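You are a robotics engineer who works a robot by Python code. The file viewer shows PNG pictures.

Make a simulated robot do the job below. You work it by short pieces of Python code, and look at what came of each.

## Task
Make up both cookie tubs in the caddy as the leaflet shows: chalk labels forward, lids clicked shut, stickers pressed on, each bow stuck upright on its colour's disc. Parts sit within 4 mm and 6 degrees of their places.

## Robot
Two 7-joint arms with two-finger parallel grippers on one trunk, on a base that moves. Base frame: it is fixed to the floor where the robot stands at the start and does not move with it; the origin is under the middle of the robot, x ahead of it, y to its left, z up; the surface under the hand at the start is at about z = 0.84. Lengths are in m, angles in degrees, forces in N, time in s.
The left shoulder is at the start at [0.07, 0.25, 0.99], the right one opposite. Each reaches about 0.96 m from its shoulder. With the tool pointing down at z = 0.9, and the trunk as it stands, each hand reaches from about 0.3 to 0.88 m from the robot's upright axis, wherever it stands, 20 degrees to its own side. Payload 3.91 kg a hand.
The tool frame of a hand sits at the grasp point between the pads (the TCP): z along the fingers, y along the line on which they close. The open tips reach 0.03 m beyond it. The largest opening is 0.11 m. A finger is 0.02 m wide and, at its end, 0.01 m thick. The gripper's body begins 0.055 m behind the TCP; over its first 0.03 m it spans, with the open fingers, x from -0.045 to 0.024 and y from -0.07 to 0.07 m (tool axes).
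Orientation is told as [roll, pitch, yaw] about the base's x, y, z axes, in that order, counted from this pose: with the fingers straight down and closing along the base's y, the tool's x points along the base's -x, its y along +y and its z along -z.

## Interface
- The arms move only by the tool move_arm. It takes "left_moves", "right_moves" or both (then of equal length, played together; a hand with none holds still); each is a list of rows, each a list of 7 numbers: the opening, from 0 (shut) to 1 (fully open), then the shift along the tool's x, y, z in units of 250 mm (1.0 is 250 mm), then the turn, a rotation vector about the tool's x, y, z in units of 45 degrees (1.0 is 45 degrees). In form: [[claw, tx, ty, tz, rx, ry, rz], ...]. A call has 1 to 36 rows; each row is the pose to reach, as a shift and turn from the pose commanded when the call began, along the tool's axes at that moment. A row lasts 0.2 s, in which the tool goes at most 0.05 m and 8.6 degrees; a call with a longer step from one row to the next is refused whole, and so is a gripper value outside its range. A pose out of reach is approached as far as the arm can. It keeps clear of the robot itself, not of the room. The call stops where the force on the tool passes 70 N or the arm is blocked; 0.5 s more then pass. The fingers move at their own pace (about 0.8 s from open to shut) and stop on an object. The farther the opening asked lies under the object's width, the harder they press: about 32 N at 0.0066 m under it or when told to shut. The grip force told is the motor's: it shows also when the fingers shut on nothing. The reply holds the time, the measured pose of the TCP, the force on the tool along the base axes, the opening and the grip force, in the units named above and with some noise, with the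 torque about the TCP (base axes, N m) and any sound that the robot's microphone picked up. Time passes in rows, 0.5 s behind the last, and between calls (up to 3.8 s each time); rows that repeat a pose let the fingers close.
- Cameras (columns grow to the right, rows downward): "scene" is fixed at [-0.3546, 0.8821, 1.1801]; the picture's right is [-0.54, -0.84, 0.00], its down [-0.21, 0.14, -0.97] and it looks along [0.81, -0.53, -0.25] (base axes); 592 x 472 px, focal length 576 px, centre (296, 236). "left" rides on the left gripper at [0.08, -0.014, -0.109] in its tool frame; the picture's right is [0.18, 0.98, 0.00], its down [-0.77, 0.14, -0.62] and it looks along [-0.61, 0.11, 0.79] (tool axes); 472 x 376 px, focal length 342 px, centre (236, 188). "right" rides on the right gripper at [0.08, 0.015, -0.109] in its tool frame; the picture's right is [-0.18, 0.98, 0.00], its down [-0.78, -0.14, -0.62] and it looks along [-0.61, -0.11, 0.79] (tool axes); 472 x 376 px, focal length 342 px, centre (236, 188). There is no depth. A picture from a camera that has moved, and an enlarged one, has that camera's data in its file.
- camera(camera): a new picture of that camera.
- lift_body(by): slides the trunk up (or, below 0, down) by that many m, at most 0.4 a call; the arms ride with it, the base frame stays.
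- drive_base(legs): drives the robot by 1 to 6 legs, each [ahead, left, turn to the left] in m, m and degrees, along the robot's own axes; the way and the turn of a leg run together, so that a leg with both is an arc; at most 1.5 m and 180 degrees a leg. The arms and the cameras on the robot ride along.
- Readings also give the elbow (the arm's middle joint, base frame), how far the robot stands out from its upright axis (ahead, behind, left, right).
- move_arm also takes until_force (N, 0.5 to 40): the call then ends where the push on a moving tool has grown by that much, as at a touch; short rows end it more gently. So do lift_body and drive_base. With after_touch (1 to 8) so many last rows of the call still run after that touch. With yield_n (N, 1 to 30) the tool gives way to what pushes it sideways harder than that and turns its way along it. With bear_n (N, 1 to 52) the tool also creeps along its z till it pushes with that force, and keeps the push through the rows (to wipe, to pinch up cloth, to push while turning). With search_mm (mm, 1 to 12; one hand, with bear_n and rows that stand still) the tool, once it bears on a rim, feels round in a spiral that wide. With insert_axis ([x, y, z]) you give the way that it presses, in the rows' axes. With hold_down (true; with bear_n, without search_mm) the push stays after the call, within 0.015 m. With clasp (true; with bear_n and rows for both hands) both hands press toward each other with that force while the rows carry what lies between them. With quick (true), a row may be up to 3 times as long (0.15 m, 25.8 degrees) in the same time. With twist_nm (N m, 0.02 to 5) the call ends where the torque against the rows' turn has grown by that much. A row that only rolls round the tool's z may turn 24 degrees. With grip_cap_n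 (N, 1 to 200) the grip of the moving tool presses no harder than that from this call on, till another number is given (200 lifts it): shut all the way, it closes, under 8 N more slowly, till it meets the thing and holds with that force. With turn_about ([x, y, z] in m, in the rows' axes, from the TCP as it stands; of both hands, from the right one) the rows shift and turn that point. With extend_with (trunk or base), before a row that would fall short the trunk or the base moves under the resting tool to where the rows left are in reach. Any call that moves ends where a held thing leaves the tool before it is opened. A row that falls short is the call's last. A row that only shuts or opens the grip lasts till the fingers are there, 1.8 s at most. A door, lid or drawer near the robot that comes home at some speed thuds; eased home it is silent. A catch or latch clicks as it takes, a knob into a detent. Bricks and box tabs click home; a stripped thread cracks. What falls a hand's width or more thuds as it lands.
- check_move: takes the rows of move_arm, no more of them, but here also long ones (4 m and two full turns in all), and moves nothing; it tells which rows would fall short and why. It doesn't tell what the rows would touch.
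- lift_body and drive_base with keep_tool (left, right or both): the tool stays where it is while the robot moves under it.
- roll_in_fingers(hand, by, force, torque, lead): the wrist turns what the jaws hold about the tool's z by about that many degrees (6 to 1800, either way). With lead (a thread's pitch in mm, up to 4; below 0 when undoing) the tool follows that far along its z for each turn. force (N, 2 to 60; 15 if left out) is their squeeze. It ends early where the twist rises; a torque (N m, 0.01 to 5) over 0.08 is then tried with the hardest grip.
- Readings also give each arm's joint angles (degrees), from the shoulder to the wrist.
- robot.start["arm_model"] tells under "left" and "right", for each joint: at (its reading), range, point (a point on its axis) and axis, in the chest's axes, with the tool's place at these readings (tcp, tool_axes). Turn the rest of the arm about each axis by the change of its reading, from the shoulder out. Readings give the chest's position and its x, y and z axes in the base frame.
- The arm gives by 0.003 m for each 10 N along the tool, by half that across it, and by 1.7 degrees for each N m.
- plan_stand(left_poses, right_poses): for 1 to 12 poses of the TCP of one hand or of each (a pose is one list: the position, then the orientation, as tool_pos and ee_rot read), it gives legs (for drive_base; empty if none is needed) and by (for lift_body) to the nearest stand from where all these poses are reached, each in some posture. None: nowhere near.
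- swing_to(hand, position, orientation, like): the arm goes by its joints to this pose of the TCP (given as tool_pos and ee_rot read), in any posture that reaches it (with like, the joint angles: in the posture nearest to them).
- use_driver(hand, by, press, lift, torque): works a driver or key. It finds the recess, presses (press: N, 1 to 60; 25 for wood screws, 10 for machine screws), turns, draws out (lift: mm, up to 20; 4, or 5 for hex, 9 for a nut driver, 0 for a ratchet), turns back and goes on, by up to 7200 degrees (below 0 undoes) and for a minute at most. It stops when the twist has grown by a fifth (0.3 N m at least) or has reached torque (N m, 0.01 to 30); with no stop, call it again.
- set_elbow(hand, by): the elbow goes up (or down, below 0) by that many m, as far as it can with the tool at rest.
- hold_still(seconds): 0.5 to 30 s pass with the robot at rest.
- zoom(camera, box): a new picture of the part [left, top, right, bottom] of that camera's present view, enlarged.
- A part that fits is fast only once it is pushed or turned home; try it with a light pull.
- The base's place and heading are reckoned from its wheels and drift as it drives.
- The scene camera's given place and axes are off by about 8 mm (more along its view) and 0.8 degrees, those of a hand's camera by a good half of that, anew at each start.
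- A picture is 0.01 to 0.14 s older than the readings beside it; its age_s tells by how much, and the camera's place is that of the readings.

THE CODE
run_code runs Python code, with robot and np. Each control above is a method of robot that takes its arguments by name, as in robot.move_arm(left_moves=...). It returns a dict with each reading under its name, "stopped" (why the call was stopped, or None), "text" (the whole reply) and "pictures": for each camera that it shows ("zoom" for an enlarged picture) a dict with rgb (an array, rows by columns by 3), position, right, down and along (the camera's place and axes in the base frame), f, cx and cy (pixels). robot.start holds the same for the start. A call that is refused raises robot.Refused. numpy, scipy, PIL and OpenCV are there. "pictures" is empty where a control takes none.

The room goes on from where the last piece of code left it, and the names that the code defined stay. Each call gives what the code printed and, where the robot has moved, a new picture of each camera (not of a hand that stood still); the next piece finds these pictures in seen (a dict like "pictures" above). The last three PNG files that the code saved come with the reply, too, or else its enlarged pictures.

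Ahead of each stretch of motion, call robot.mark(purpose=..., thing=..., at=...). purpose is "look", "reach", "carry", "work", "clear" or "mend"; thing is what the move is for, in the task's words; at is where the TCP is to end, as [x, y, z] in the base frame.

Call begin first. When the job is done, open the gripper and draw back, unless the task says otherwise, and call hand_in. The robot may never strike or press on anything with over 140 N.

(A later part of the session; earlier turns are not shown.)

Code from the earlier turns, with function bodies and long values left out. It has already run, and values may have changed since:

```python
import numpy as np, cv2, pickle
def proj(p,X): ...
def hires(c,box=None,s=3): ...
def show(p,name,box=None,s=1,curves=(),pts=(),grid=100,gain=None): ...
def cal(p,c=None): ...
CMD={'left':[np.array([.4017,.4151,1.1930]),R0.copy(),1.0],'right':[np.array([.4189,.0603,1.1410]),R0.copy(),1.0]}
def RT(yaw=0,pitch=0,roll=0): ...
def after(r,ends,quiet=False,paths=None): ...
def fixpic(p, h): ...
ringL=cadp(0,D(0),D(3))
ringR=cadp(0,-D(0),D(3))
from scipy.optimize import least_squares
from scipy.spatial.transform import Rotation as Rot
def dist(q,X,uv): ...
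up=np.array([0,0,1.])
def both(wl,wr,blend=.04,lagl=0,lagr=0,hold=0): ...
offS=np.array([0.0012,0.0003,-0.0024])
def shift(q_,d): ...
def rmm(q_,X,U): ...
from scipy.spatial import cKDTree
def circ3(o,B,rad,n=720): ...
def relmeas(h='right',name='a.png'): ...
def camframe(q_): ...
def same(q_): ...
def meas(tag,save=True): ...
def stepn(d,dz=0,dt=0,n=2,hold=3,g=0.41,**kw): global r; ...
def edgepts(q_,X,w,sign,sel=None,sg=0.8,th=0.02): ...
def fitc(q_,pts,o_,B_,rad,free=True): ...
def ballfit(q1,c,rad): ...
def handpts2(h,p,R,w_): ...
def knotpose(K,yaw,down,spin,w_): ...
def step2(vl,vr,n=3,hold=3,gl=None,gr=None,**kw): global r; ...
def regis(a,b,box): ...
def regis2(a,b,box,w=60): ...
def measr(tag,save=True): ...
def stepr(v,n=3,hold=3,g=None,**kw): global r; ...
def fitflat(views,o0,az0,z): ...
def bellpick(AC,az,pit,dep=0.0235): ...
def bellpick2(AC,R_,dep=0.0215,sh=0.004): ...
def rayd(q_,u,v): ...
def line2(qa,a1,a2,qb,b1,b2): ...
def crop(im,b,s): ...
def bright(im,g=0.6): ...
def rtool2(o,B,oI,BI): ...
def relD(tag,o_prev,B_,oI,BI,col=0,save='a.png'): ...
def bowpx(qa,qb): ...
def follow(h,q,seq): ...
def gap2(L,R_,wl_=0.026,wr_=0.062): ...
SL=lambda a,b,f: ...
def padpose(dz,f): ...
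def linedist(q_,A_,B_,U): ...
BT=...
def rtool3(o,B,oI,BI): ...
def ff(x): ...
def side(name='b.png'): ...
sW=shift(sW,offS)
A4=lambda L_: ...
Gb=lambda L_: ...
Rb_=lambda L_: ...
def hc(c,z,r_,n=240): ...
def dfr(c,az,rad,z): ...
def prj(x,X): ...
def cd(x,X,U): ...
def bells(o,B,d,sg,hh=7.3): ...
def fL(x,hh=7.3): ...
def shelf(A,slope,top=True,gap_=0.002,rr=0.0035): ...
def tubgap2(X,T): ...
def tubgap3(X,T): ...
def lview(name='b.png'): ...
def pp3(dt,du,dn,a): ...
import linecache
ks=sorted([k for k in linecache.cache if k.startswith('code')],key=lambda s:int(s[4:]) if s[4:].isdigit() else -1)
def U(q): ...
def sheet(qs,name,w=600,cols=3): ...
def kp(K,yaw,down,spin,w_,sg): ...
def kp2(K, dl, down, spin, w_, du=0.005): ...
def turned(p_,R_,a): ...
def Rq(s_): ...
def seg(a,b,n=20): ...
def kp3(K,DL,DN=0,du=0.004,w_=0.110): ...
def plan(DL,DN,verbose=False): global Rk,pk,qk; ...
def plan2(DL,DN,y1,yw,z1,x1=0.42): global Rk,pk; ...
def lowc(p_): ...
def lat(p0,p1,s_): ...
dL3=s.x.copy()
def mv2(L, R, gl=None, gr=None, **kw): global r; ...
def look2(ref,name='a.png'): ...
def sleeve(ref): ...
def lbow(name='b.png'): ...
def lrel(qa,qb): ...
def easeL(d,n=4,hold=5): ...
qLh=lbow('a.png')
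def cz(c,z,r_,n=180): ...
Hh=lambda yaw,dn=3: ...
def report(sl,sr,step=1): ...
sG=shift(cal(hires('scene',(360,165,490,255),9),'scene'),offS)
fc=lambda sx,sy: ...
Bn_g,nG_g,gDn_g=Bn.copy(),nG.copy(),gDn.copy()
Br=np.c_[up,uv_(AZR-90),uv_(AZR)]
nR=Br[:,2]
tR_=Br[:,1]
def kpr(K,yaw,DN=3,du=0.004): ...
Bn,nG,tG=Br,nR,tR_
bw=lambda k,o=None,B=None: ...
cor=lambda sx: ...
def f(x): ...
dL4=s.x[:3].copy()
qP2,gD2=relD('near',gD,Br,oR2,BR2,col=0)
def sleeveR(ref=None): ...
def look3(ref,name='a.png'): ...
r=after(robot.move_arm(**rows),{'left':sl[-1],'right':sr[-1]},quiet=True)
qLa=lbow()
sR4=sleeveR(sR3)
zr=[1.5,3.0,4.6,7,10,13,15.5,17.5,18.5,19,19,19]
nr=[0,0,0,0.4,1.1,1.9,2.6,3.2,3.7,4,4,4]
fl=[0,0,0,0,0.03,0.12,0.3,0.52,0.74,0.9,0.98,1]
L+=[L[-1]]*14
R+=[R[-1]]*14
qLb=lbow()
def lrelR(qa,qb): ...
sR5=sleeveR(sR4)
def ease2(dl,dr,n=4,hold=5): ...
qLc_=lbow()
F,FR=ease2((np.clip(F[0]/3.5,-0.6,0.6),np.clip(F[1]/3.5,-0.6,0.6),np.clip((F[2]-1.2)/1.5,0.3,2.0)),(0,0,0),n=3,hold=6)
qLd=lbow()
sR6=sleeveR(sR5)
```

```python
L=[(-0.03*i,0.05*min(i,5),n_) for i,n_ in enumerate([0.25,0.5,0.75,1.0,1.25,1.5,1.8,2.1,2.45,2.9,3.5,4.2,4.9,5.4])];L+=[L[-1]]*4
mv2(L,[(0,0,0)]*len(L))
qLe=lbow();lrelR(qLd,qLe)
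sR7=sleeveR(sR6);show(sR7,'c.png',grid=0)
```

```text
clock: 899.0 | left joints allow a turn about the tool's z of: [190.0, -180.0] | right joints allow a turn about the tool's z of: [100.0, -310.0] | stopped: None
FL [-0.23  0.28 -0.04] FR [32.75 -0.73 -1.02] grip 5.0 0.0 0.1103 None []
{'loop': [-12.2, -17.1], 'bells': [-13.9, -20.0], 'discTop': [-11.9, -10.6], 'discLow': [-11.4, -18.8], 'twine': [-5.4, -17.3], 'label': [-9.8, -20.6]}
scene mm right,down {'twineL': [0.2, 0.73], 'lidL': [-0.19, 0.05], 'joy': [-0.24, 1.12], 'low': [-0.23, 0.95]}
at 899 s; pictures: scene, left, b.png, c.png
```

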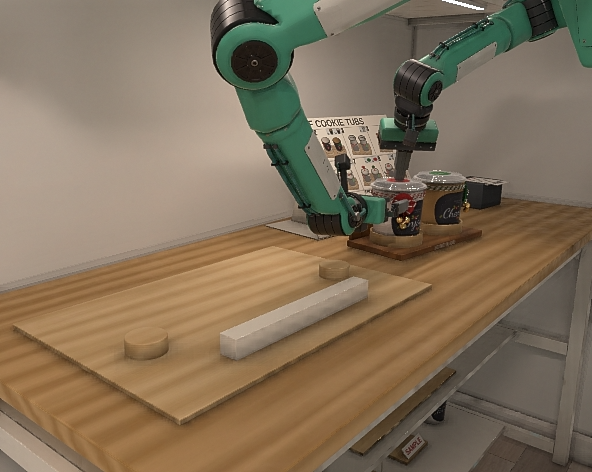

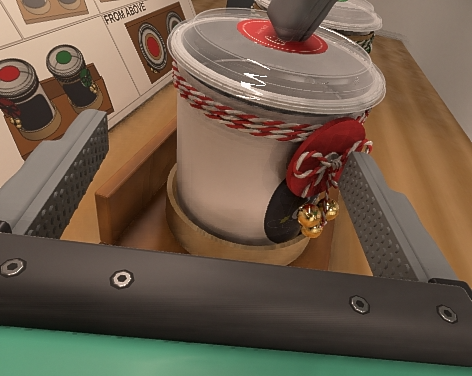

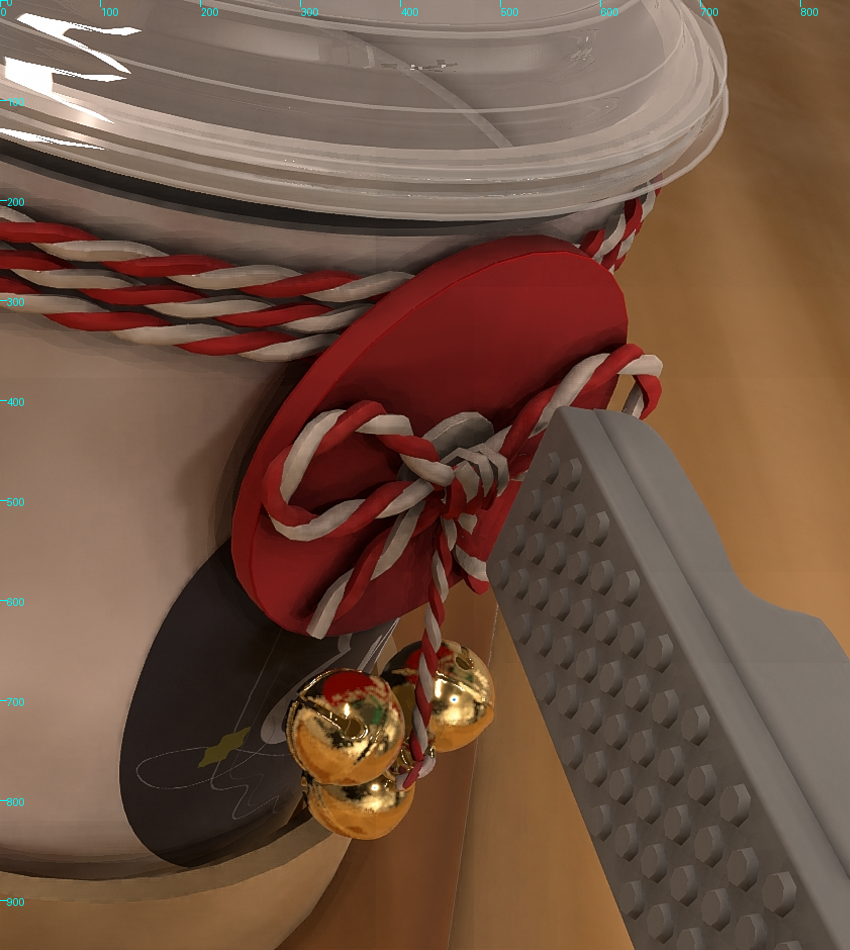

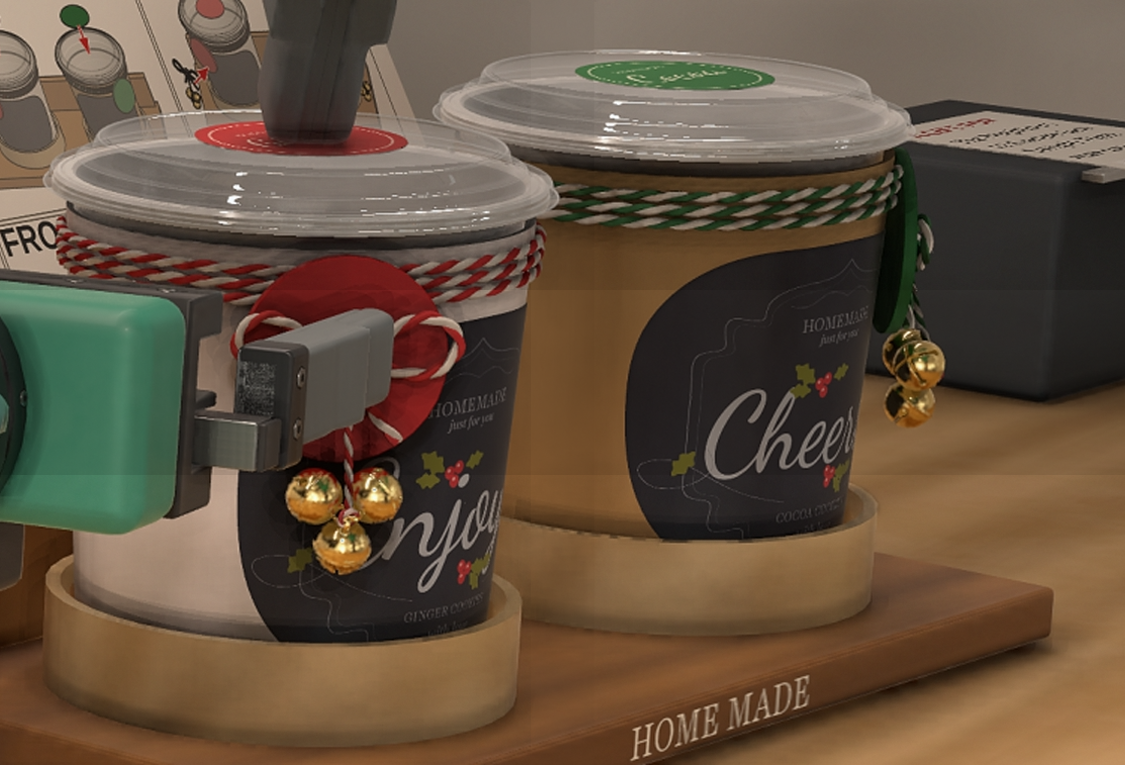

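```python
qLr=shift(cal(fixpic(hires('left',(150,40,390,280),4.5),'left'),'left'),dL4)
show(qLr,'a.png',curves=[proj(qLr,cz(ringL,0.8815,0.0555))])
sR2_=shift(cal(hires('scene',(362,200,432,252),16),'scene'),offS);show(sR2_,'b.png')
qRr=cal(fixpic(hires('right',(0,20,220,260),4),'right'),'right');show(qRr,'c.png')
```

```text
at 899 s; pictures: a.png, b.png, c.png
```

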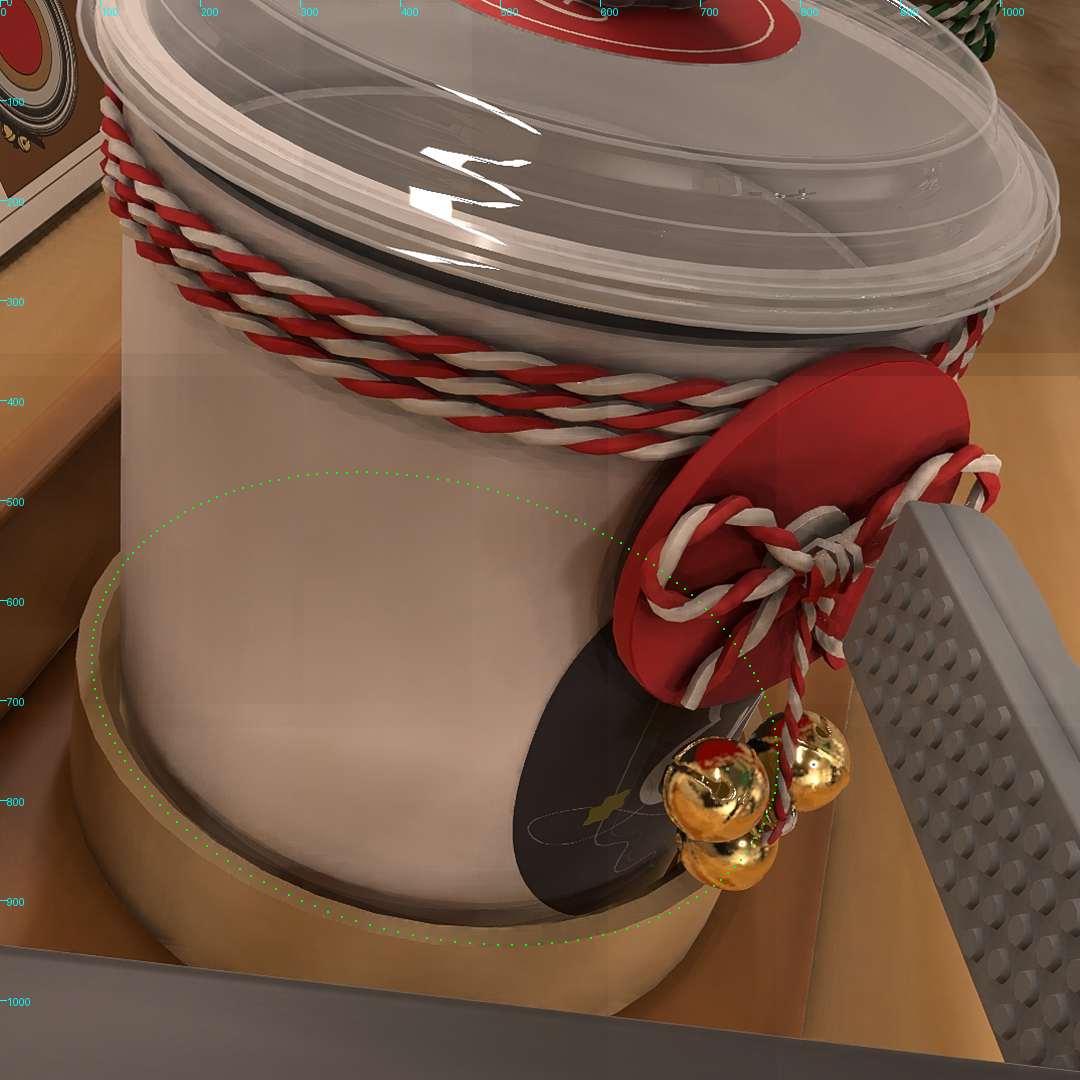

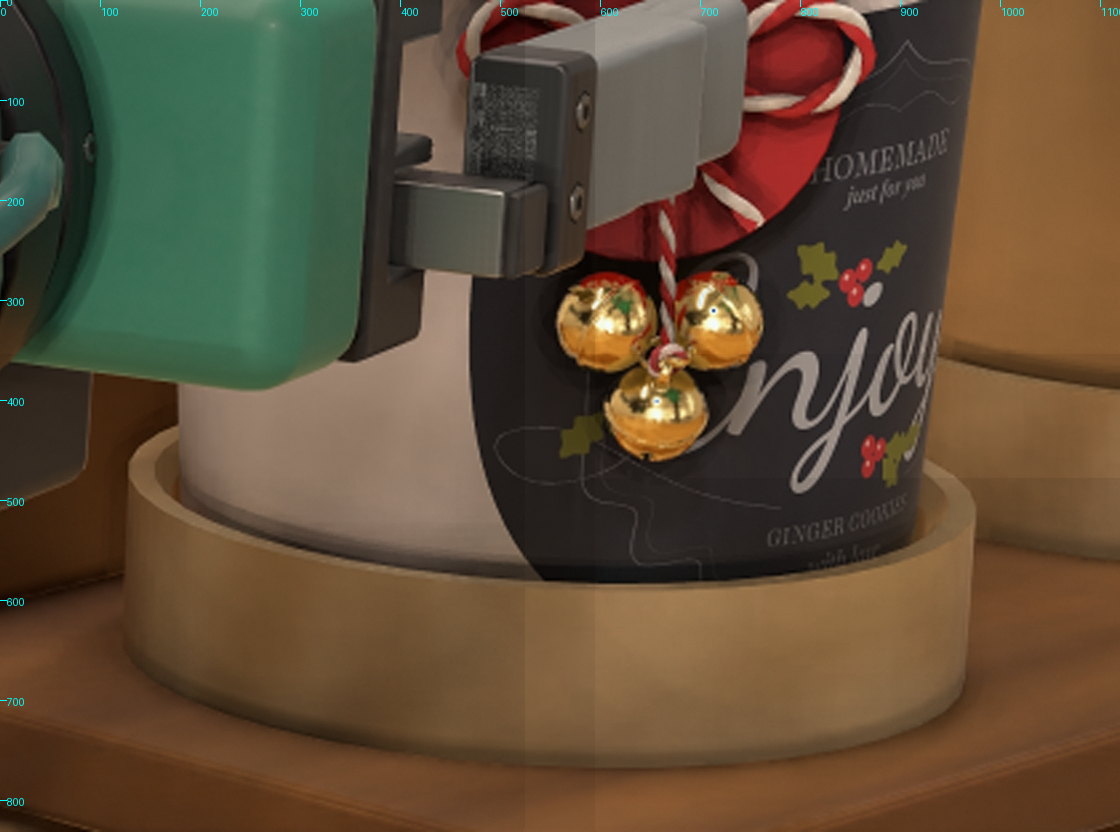

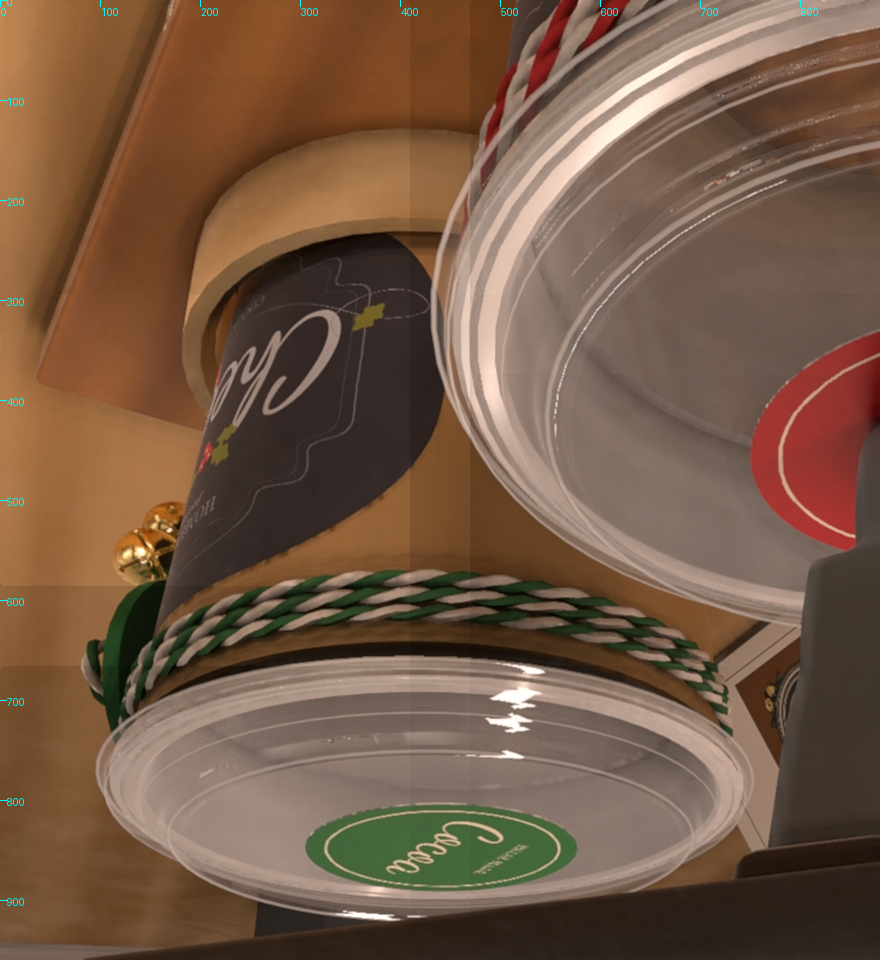

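```python
def sil(q_,c,z0=0.884,z1=0.955,r0=0.0484,k=0.0573):
    # both outline edges of the cone, as lists of image points
    out=[[],[]]
    cam=q_['position']
    apex=np.r_[c,0.8815-r0/k]
    for z in np.linspace(z0,z1,30):
        r_=r0+(z-0.8815)*k;v=cam[:2]-c;D=np.linalg.norm(v);a0=np.arctan2(v[1],v[0]);rc=r0+(cam[2]-0.8815)*k
        da=np.arccos(rc/D)
        for i,sg in enumerate((1,-1)): out[i].append([c[0]+r_*np.cos(a0+sg*da),c[1]+r_*np.sin(a0+sg*da),z])
    return [np.array(o) for o in out]
def sdist(q_,X,U):
    return linedist(q_,X[0],X[-1],U)
inner=[(107,690),(205,845),(350,910),(480,927),(580,914),(680,874)]
outer=[(120,551),(93,588),(77,650)]
def ringres(q_,c,r_,U): return dist(q_,cz(c,0.8815,r_,720),np.array(U,float))*np.linalg.norm(np.r_[c[:2],0.8815]-q_['position'])/q_['f']*1e3
def f(x):
    QL=shift(qLr,np.r_[x[2:4],x[4]]);QS=shift(sR2_,np.r_[x[5:7],x[7]]);c=ringL[:2]+x[:2];ri=0.0515+x[8];r0=0.0484+x[9];k=0.0573+x[10]
    a,b=sil(QL,c,r0=r0,k=k);sa,sb=sil(QS,c,r0=r0,k=k)
    if proj(QL,a)[0,0]>proj(QL,b)[0,0]: a,b=b,a
    if proj(QS,sa)[0,0]>proj(QS,sb)[0,0]: sa,sb=sb,sa
    return np.r_[ringres(QL,ringL,ri,inner)/0.25,ringres(QL,ringL,0.0555,outer)/0.2,sdist(QL,a,[(121.5,300),(121,450),(121,600)])/0.1,sdist(QL,b,[(765,693),(742,735)])/0.3,
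        ringres(QS,ringL,0.0555,[(129,472),(976,512),(178,426),(925,460)])/0.15,ringres(QS,ringL,ri,[(620,583),(400,564),(800,571)])/0.2,sdist(QS,sa,[(178,400),(180,470)])/0.1,sdist(QS,sb,[(979,5),(952,240),(925,460)])/0.1,
        x[2:5]/np.array([0.004,0.004,0.002]),x[5:8]/0.004,x[8]/0.001,x[9]/0.0005,x[10]/0.005]
s=least_squares(f,np.zeros(11),x_scale=1e-3,loss='soft_l1');print(np.round(s.fun,1));print(np.round(s.x*1e3,2))
sd=np.sqrt(np.diag(np.linalg.inv(s.jac.T@s.jac)));print('offset t,n',np.round(Br.T[1:,:2]@s.x[:2]*1e3,2),'sd',np.round(sd[:2]*1e3,2))
QL=shift(qLr,s.x[2:5]);a,b=sil(QL,ringL[:2]+s.x[:2],r0=0.0484+s.x[9],k=0.0573+s.x[10])
show(QL,'a.png',curves=[proj(QL,cz(ringL,0.8815,0.0555)),proj(QL,cz(ringL,0.8815,0.0515+s.x[8])),proj(QL,a),proj(QL,b)],grid=0)
```

```text
[ 1.2 -6.3 -2.6  0.1  2.2 -0.6 -1.3 -0.9  1.  -1.5  0.4  3.  -0.2 -0.2 -0.5 -0.9  1.   0.3 -0.   1.8  0.7 -1.   0.3 -2.3  0.5  0.8 -0.3 -0.6 -0.2
  3.4 -3.9 -0.4  0.   0.3 -0.2]
[  0.9   -0.41  -1.33  -2.47  -0.43  13.77 -15.55  -1.72   0.02   0.15  -1.17]
offset t,n [ 0.13 -0.98] sd [0.45 0.49]
at 899 s; pictures: a.png
```

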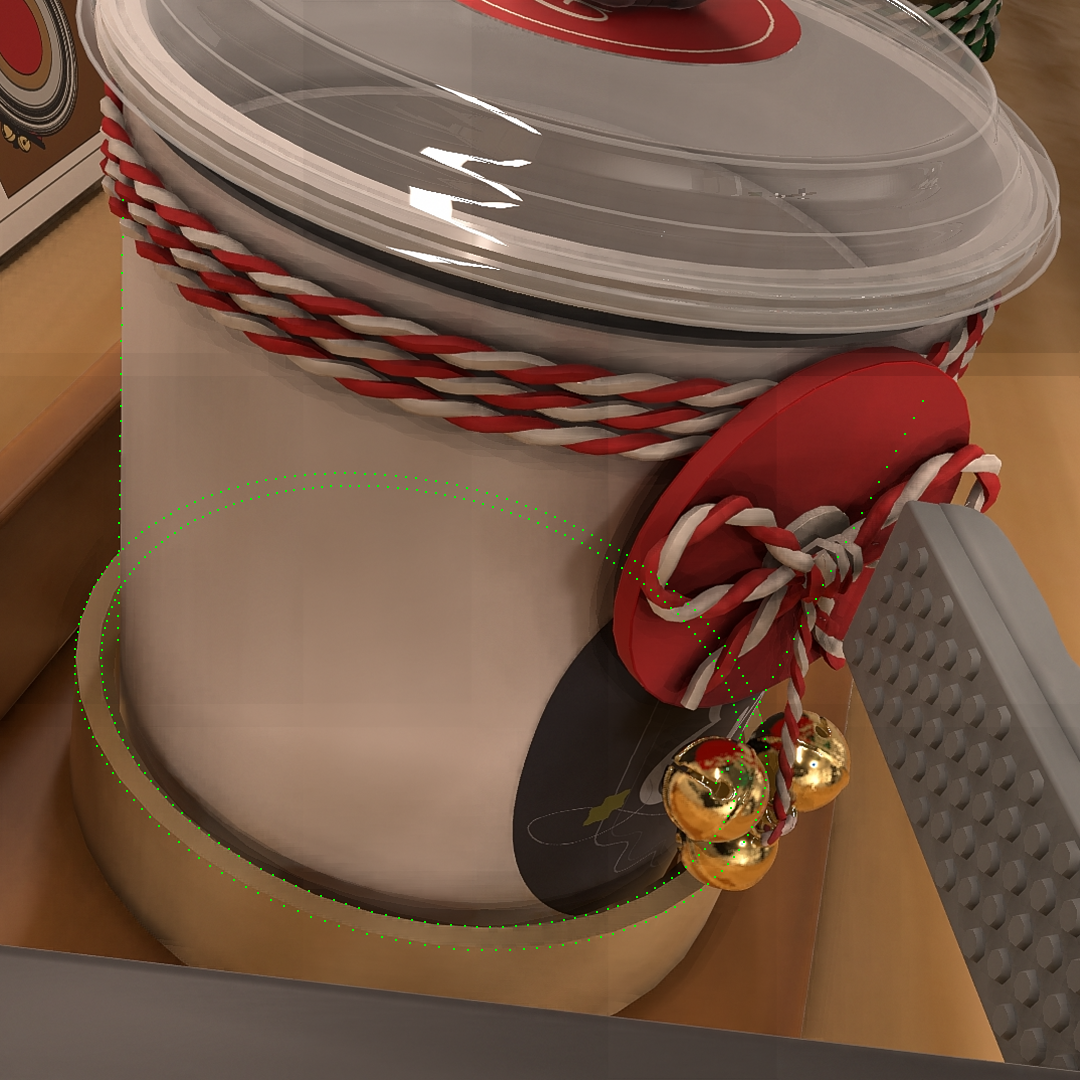

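```python
cl,Rl0=CMD['left'][0].copy(),CMD['left'][1].copy();cr,Rr0=CMD['right'][0].copy(),CMD['right'][1].copy()
Rend=RT(-8,20);pend=np.array([0.455,-0.045,1.135])
pLe,RLe=np.array([0.44,0.31,1.02]),Hh(-55,12)
wl=[(cl+nR*0.018-Rl0[:,2]*0.018,Rl0,1.0,0.35),(pLe,RLe,1.0,0.7)]
wr=[(cr+up*0.016-nR*0.001+tR_*0.0005,Rr0,0.0,0.1),(cr+up*0.06,Rr0,0.1,0.45),(pend,Rend,1.0,0.7)]
rows,sl,sr=both(wl,wr,blend=0.02,hold=2)
rbw=np.array([gD2+Br@BT[k] for k in BT]);gbw=np.array([gDn_g+Bn_g@BT[k] for k in BT])
g_=min(float(gap2(a[:2],b[:2],a[2]*0.11,b[2]*0.11)) for a,b in zip(sl,sr))
print(g_,[round(cKDTree(np.vstack([handpts2('left',a[0],a[1],0.11),handpts2('right',b[0],b[1],b[2]*0.11)])).query(np.vstack([rbw,gbw]))[0].min(),3) for a,b in zip(sl,sr)])
print([round(float(min(tubgap3(handpts2('right',b[0],b[1],b[2]*0.11),T)[0] for T in (ringL,ringR))),3) for b in sr])
print('xmax',max(handpts2('right',b[0],b[1],b[2]*0.11)[:,0].max() for b in sr))
t=robot.check_move(**rows)['text'];assert 'every row' in t and g_>0.03
robot.mark(purpose='clear',thing='both cookie tubs',at=list(map(float,pend)))
r=after(robot.move_arm(**rows,grip_cap_n=200),{'left':sl[-1],'right':sr[-1]})
print([l for l in r['text'].split('\n') if not l.startswith(('left','right','chest','trunk','robot','stands','clock'))])
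qF=cal(fixpic(hires('right',(40,0,440,240),4),'right'),'right');show(qF,'a.png',grid=0)
sF=shift(cal(hires('scene',(350,160,495,262),9),'scene'),offS);show(sF,'b.png',grid=0)
qFl=cal(fixpic(hires('left',(170,0,400,200),5),'left'),'left');show(qFl,'c.png',grid=0)
```

```text
20 min dist 0.106 every row is in reach
0.06159831456830554 [np.float64(0.013), np.float64(0.025), np.float64(0.039), np.float64(0.06), np.float64(0.07), np.float64(0.084), np.float64(0.097), np.float64(0.103), np.float64(0.108), np.float64(0.111), np.float64(0.116), np.float64(0.121), np.float64(0.127), np.float64(0.134), np.float64(0.14), np.float64(0.147), np.float64(0.154), np.float64(0.157), np.float64(0.157), np.float64(0.157)]
[-0.014, -0.01, -0.006, -0.002, 0.007, 0.026, 0.043, 0.051, 0.059, 0.065, 0.072, 0.079, 0.086, 0.092, 0.098, 0.105, 0.112, 0.115, 0.115, 0.115]
xmax 0.5916087511254775
left pos [0.4399 0.3099 1.0207] rot [0.4, 77.8, 125.4] err mm [-0.1 -0.1  0.7] [0.1 0.2 0. ] F [0.4, -0.4, -0.5] T [0.03, 0.0, 0.01] open 0.1103 grip 0.0 q [65.7, 74.6, -124.5, 108.0, -128.9, -38.1, 2.6]
right pos [ 0.4546 -0.0441  1.1367] rot [-0.2, 19.8, -8.3] err mm [-0.4  0.9  1.7] [-0.2 -0.2 -0.2] F [-0.5, 0.5, 0.6] T [0.01, 0.02, 0.01] open 0.1102 grip 0.0 q [82.9, 26.7, -96.2, 106.2, 100.9, -83.7, 86.3]
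clock: 903.8 | left joints allow a turn about the tool's z of: [190.0, -170.0] | right joints allow a turn about the tool's z of: [90.0, -260.0] | stopped: None
[]
at 904 s; pictures: scene, right, left, a.png, b.png, c.png
```

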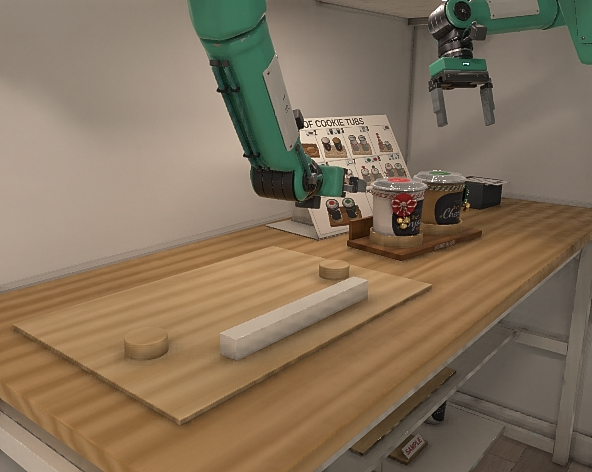

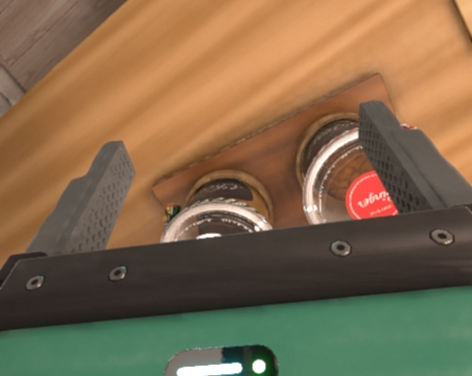

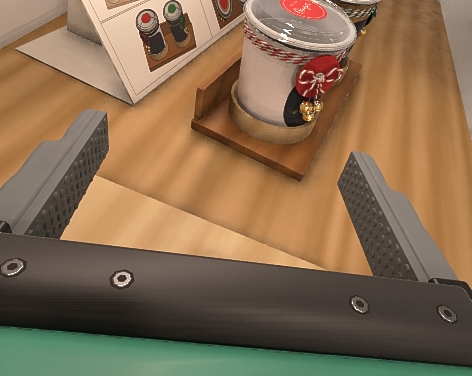

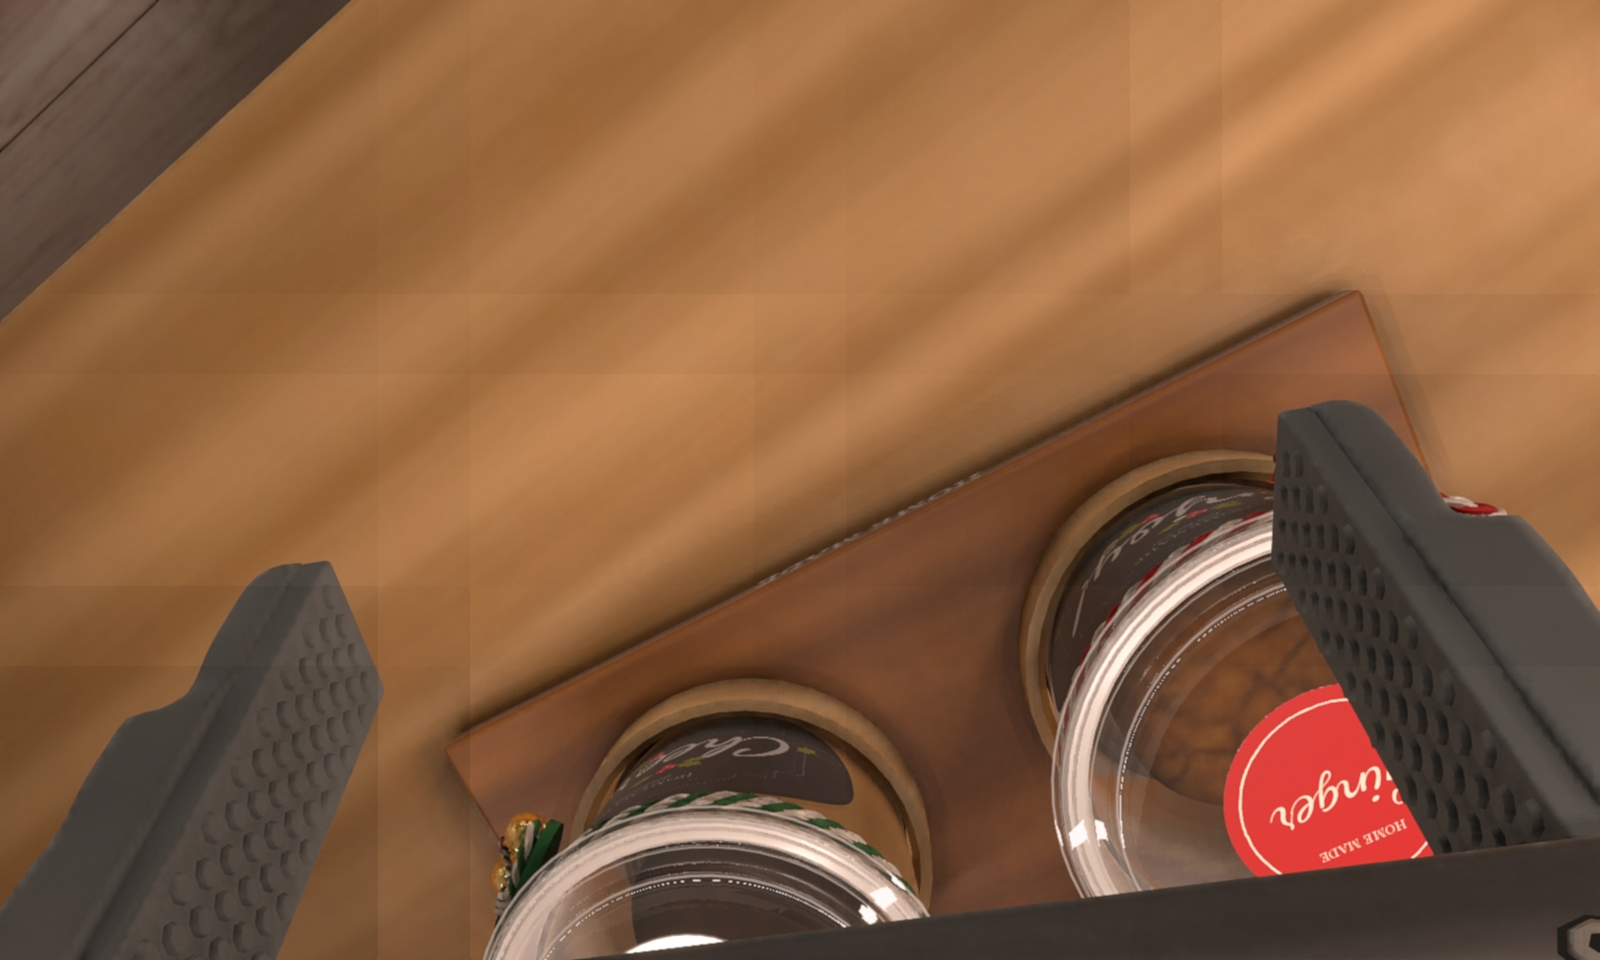

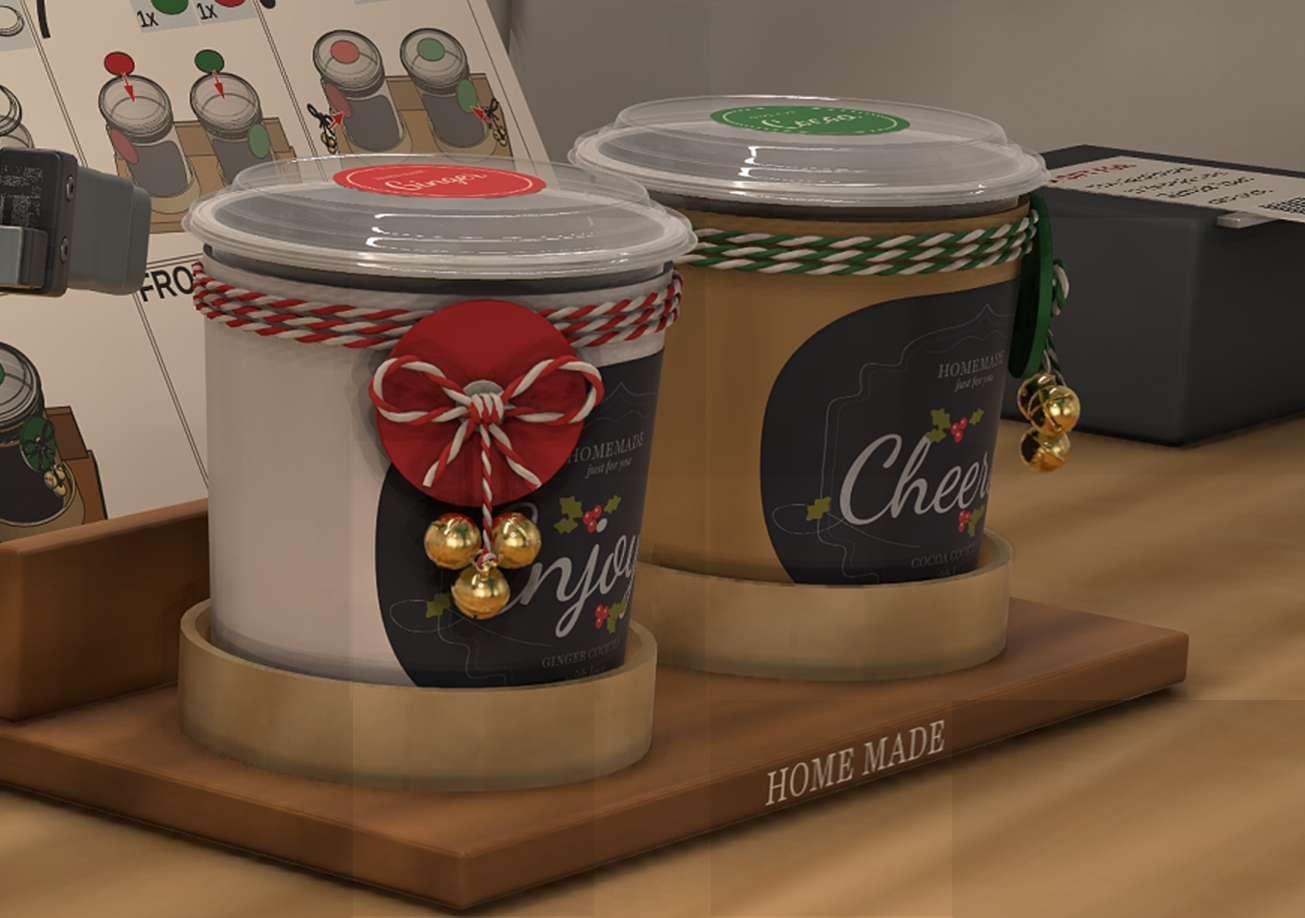

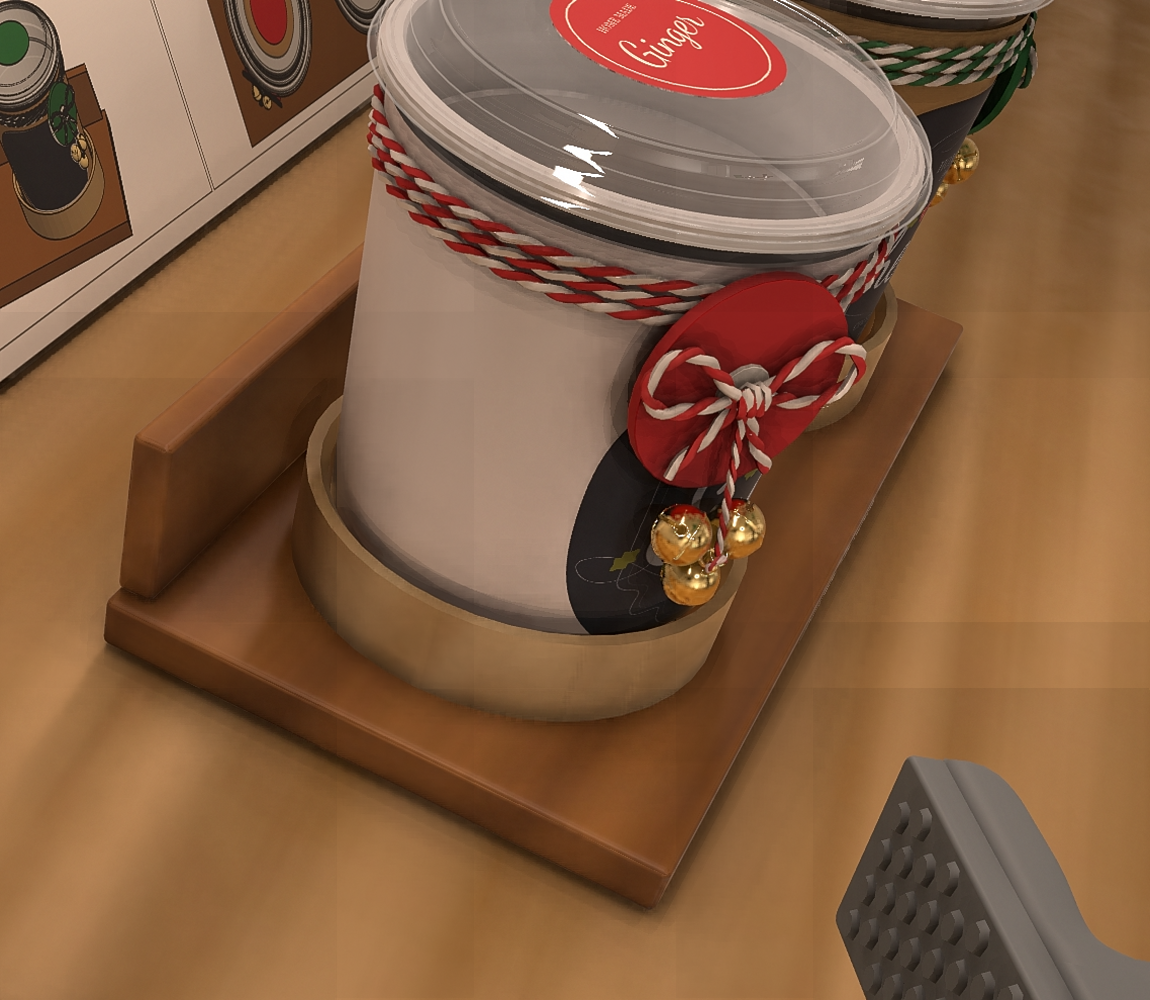

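```python
sE=shift(cal(hires('scene',(360,165,490,255),9),'scene'),offS)
print('green bells, 860 s to now (mm)',np.round(regis2(sG['rgb'],sE['rgb'],(922,335,995,430),15)/3.7,2))
print('red bells, 899 s to now (mm)',np.round(regis2(sR7['rgb'],sE['rgb'][:,45:],(283,465,405,578),15)/4.3,2))
d=np.array([regis2(sW['rgb'],sE['rgb'],b,30) for b in ((650,420,700,520),(735,390,800,490),(880,330,915,480))]);print('brown label px against the 231.3 picture',np.round(d,1))
# bow against disc, one camera each, the pad taken to lie on the disc
def bowfit(q_,o0,B0,discpts,bowpts):
    def f(x):
        Bd_=B0@Rot.from_rotvec([x[3],x[4],0]).as_matrix();o=o0+x[:3]
        ob=o+Bd_@np.array([x[5],x[6],0]);Bb=Bd_@Rot.from_rotvec(x[7:10]).as_matrix()
        k_=np.linalg.norm(o0-q_['position'])/q_['f']*1e3
        return np.r_[dist(q_,circ3(o,Bd_,0.024,720),np.array(discpts,float))*k_/0.15,rmm(q_,[ob+Bb@BT[k] for k in bowpts],list(bowpts.values()))/np.repeat([0.15 if k in 'ABC' else 0.45 for k in bowpts],2),x[:3]/0.005,x[3:5]/np.radians([3,1.5]),x[7:9]/np.radians(2)]
    s=least_squares(f,np.zeros(10),x_scale=[1e-3]*3+[.02]*2+[1e-3]*2+[.02]*3,loss='soft_l1')
    print('pad from disc centre u,t mm',np.round(s.x[5:7]*1e3,1),'bow turn about u,t,n deg',np.round(np.degrees(s.x[7:10]),1),'disc yaw,tilt',np.round(np.degrees(s.x[3:5]),1),'res',np.round(np.abs(s.fun).max(),1))
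bowfit(shift(qLe,dL4),gD2,Br,[(540,250),(600,268),(626,320),(420,305),(340,372),(278,458),(253,540),(262,595),(300,628),(370,627),(440,597)],{'A':(346,727),'C':(438,696),'B':(358,784),'tL':(318,632),'tR':(478,583),'k':(478,478)})
bowfit(shift(qLh,dL3),gDn_g-nG_g*0.002,Bn_g,[(515,268),(560,288),(571,325),(420,312),(340,392),(262,505),(235,595),(245,645),(275,668),(340,655),(400,612)],{'A':(334,758),'C':(414,711),'B':(343,807),'tL':(300,682),'tR':(447,590),'k':(443,500)})
# ginger cookie through the lid
show(qF,'a.png',curves=[proj(qF,cz(ringL,0.8815,0.0555)),proj(qF,cz(ringR,0.8815,0.0555))],grid=0)
qC=cal(fixpic(hires('right',(295,125,405,230),8),'right'),'right');show(qC,'b.png')
```

```text
green bells, 860 s to now (mm) [-0.03 -0.03]
red bells, 899 s to now (mm) [ 0.76 -0.04]
brown label px against the 231.3 picture [[ 6.3 -0.1]
 [ 5.9 -0.4]
 [-1.  -0.1]]
pad from disc centre u,t mm [-1.  -0.8] bow turn about u,t,n deg [ 0.8 -0.4 -1. ] disc yaw,tilt [-0.6  0.8] res 2.4
pad from disc centre u,t mm [-0.9 -0.7] bow turn about u,t,n deg [ 0.5 -0.2  0.9] disc yaw,tilt [-3.4  1.3] res 3.4
at 904 s; pictures: a.png, b.png
```

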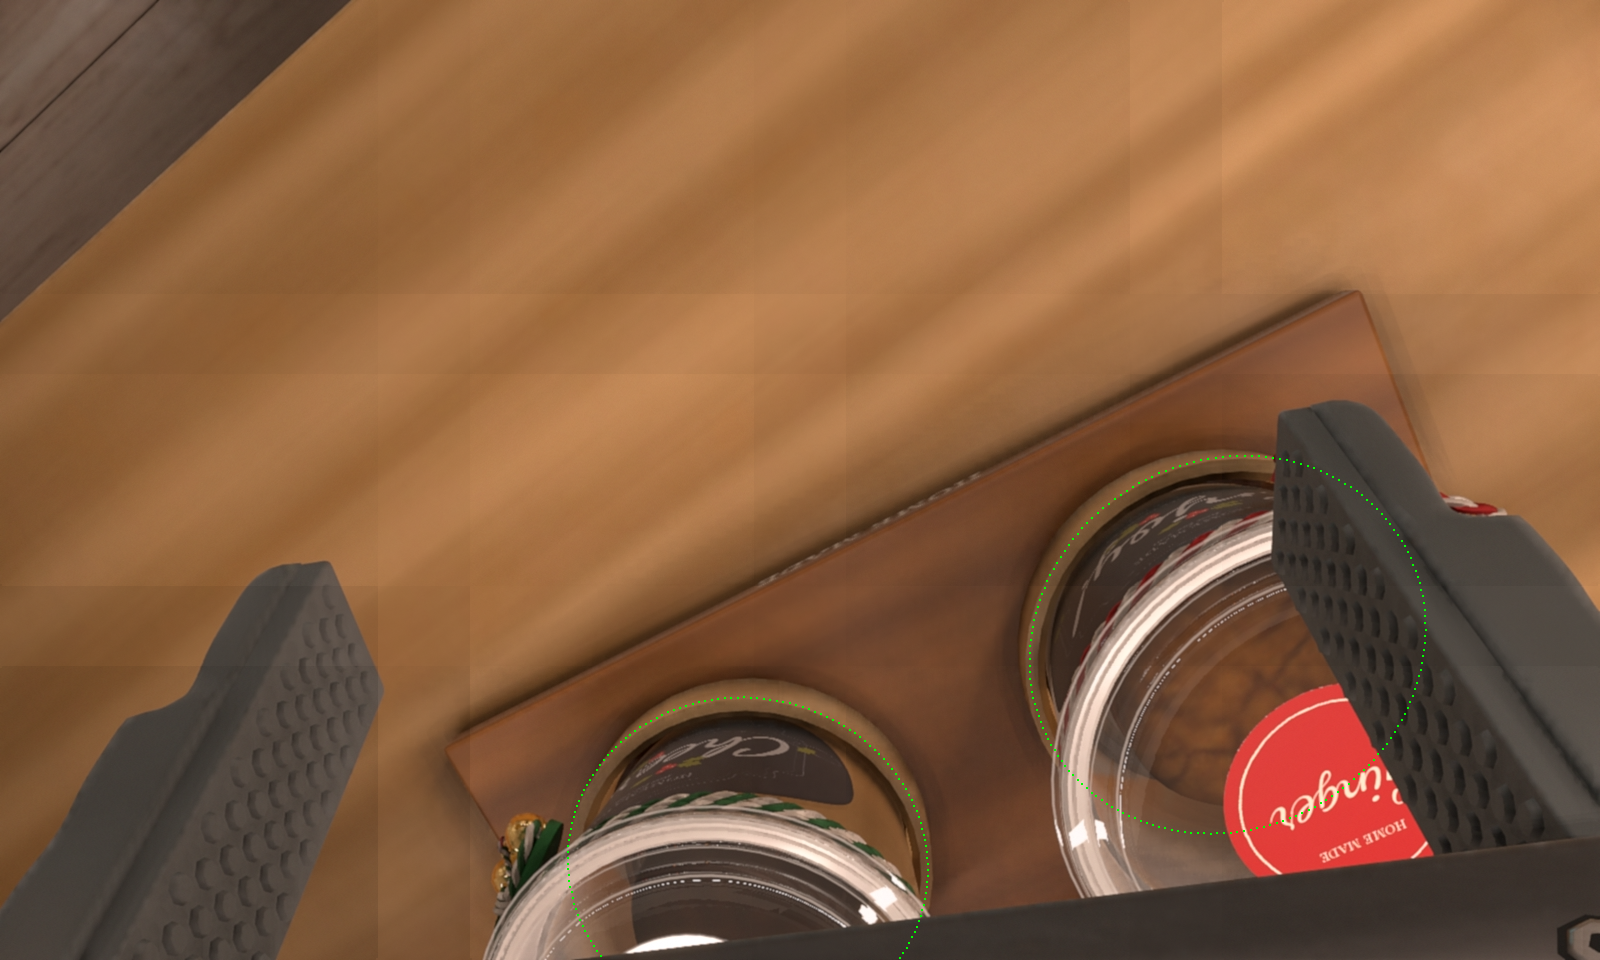

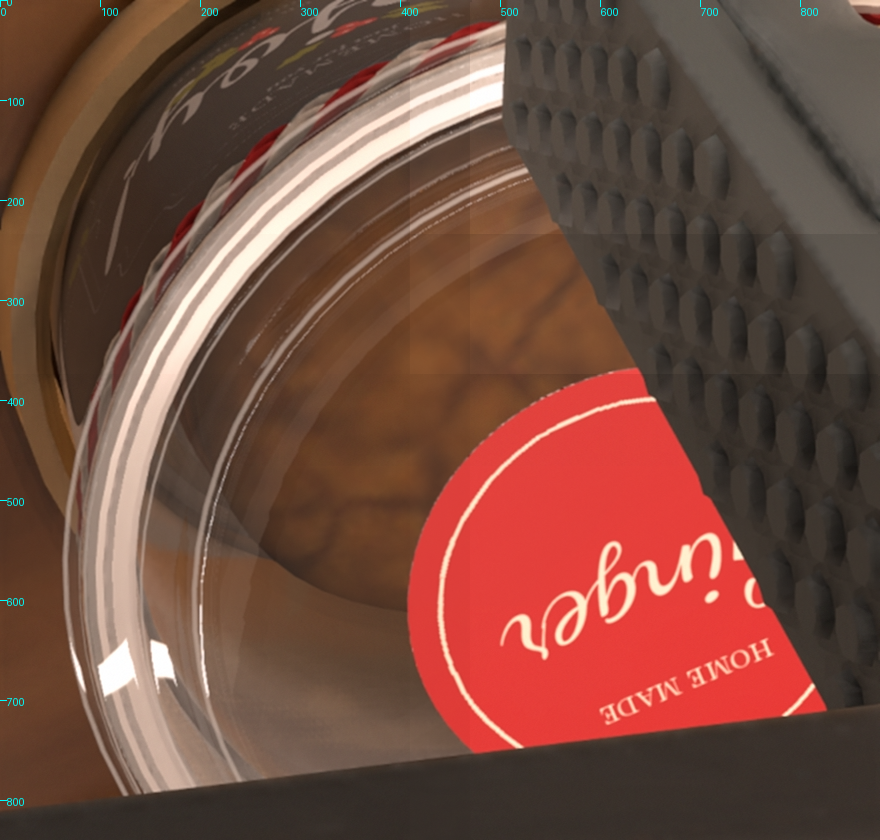

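```python
E=sE['rgb'][:,45:]
print({k:np.round(regis2(sR7['rgb'],E,b,15)/4.3,2).tolist() for k,b in {'bells':(283,465,405,578),'loopR':(398,305,470,385),'discTop':(290,250,430,300),'holly':(415,445,490,495),'joy':(415,495,495,590),'labelEdge':(232,480,280,600),'twineL':(55,210,190,260),'lid':(45,130,170,215),'lidR':(480,150,560,215),'ring':(120,640,480,745)}.items()})
# top ginger cookie from its visible arc
src=''.join(''.join(linecache.cache[k][2]) for k in ks if k in linecache.cache)
print([l[:160] for l in src.split('\n') if 'cookie' in l.lower() and ('0.0' in l) and 'mark' in l][:6])
arc=np.array([(176,400),(198,460),(232,520),(272,562),(330,596),(400,611)],float)
ringpts=np.array([(1024,660),(1040,572),(1095,495),(1160,460),(1230,450)],float)
s0=least_squares(lambda x:dist(qF,cz(ringL[:2]+x,0.8815,0.0555,720),ringpts),np.zeros(2),x_scale=1e-3);print('ring seen at',np.round(s0.x*1e3,1),np.round(s0.fun,1))
for z in (0.905,0.912,0.92,0.928):
    for rc in (0.036,0.039):
        s1=least_squares(lambda x:dist(qC,cz(ringL[:2]+s0.x+x,z,rc,720),arc),np.zeros(2),x_scale=1e-3);print(z,rc,np.round(s1.x*1e3,1),round(np.abs(s1.fun).max(),1))
```

```text
{'bells': [0.76, -0.04], 'loopR': [0.73, -0.01], 'discTop': [0.71, -0.02], 'holly': [0.6, -0.07], 'joy': [0.56, 0.1], 'labelEdge': [0.66, -0.05], 'twineL': [0.48, -0.03], 'lid': [0.84, -0.41], 'lidR': [0.7, -0.41], 'ring': [-0.67, -0.05]}
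[]
ring seen at [-3.2 -1.7] [ 2.2  0.3 -3.4 -0.8  3.3]
0.905 0.036 [4.7 0.6] 4.4
0.905 0.039 [3.1 3.4] 3.0
0.912 0.036 [ 2.  -0.1] 3.7
0.912 0.039 [0.4 2.7] 2.9
0.92 0.036 [-1.1 -0.9] 3.2
0.92 0.039 [-2.7  1.9] 3.4
0.928 0.036 [-4.3 -1.7] 3.1
0.928 0.039 [-5.9  1.1] 4.0
at 904 s; pictures: none, as the robot has not moved
```

Request:
hand_in()

```text
Handed in.
```

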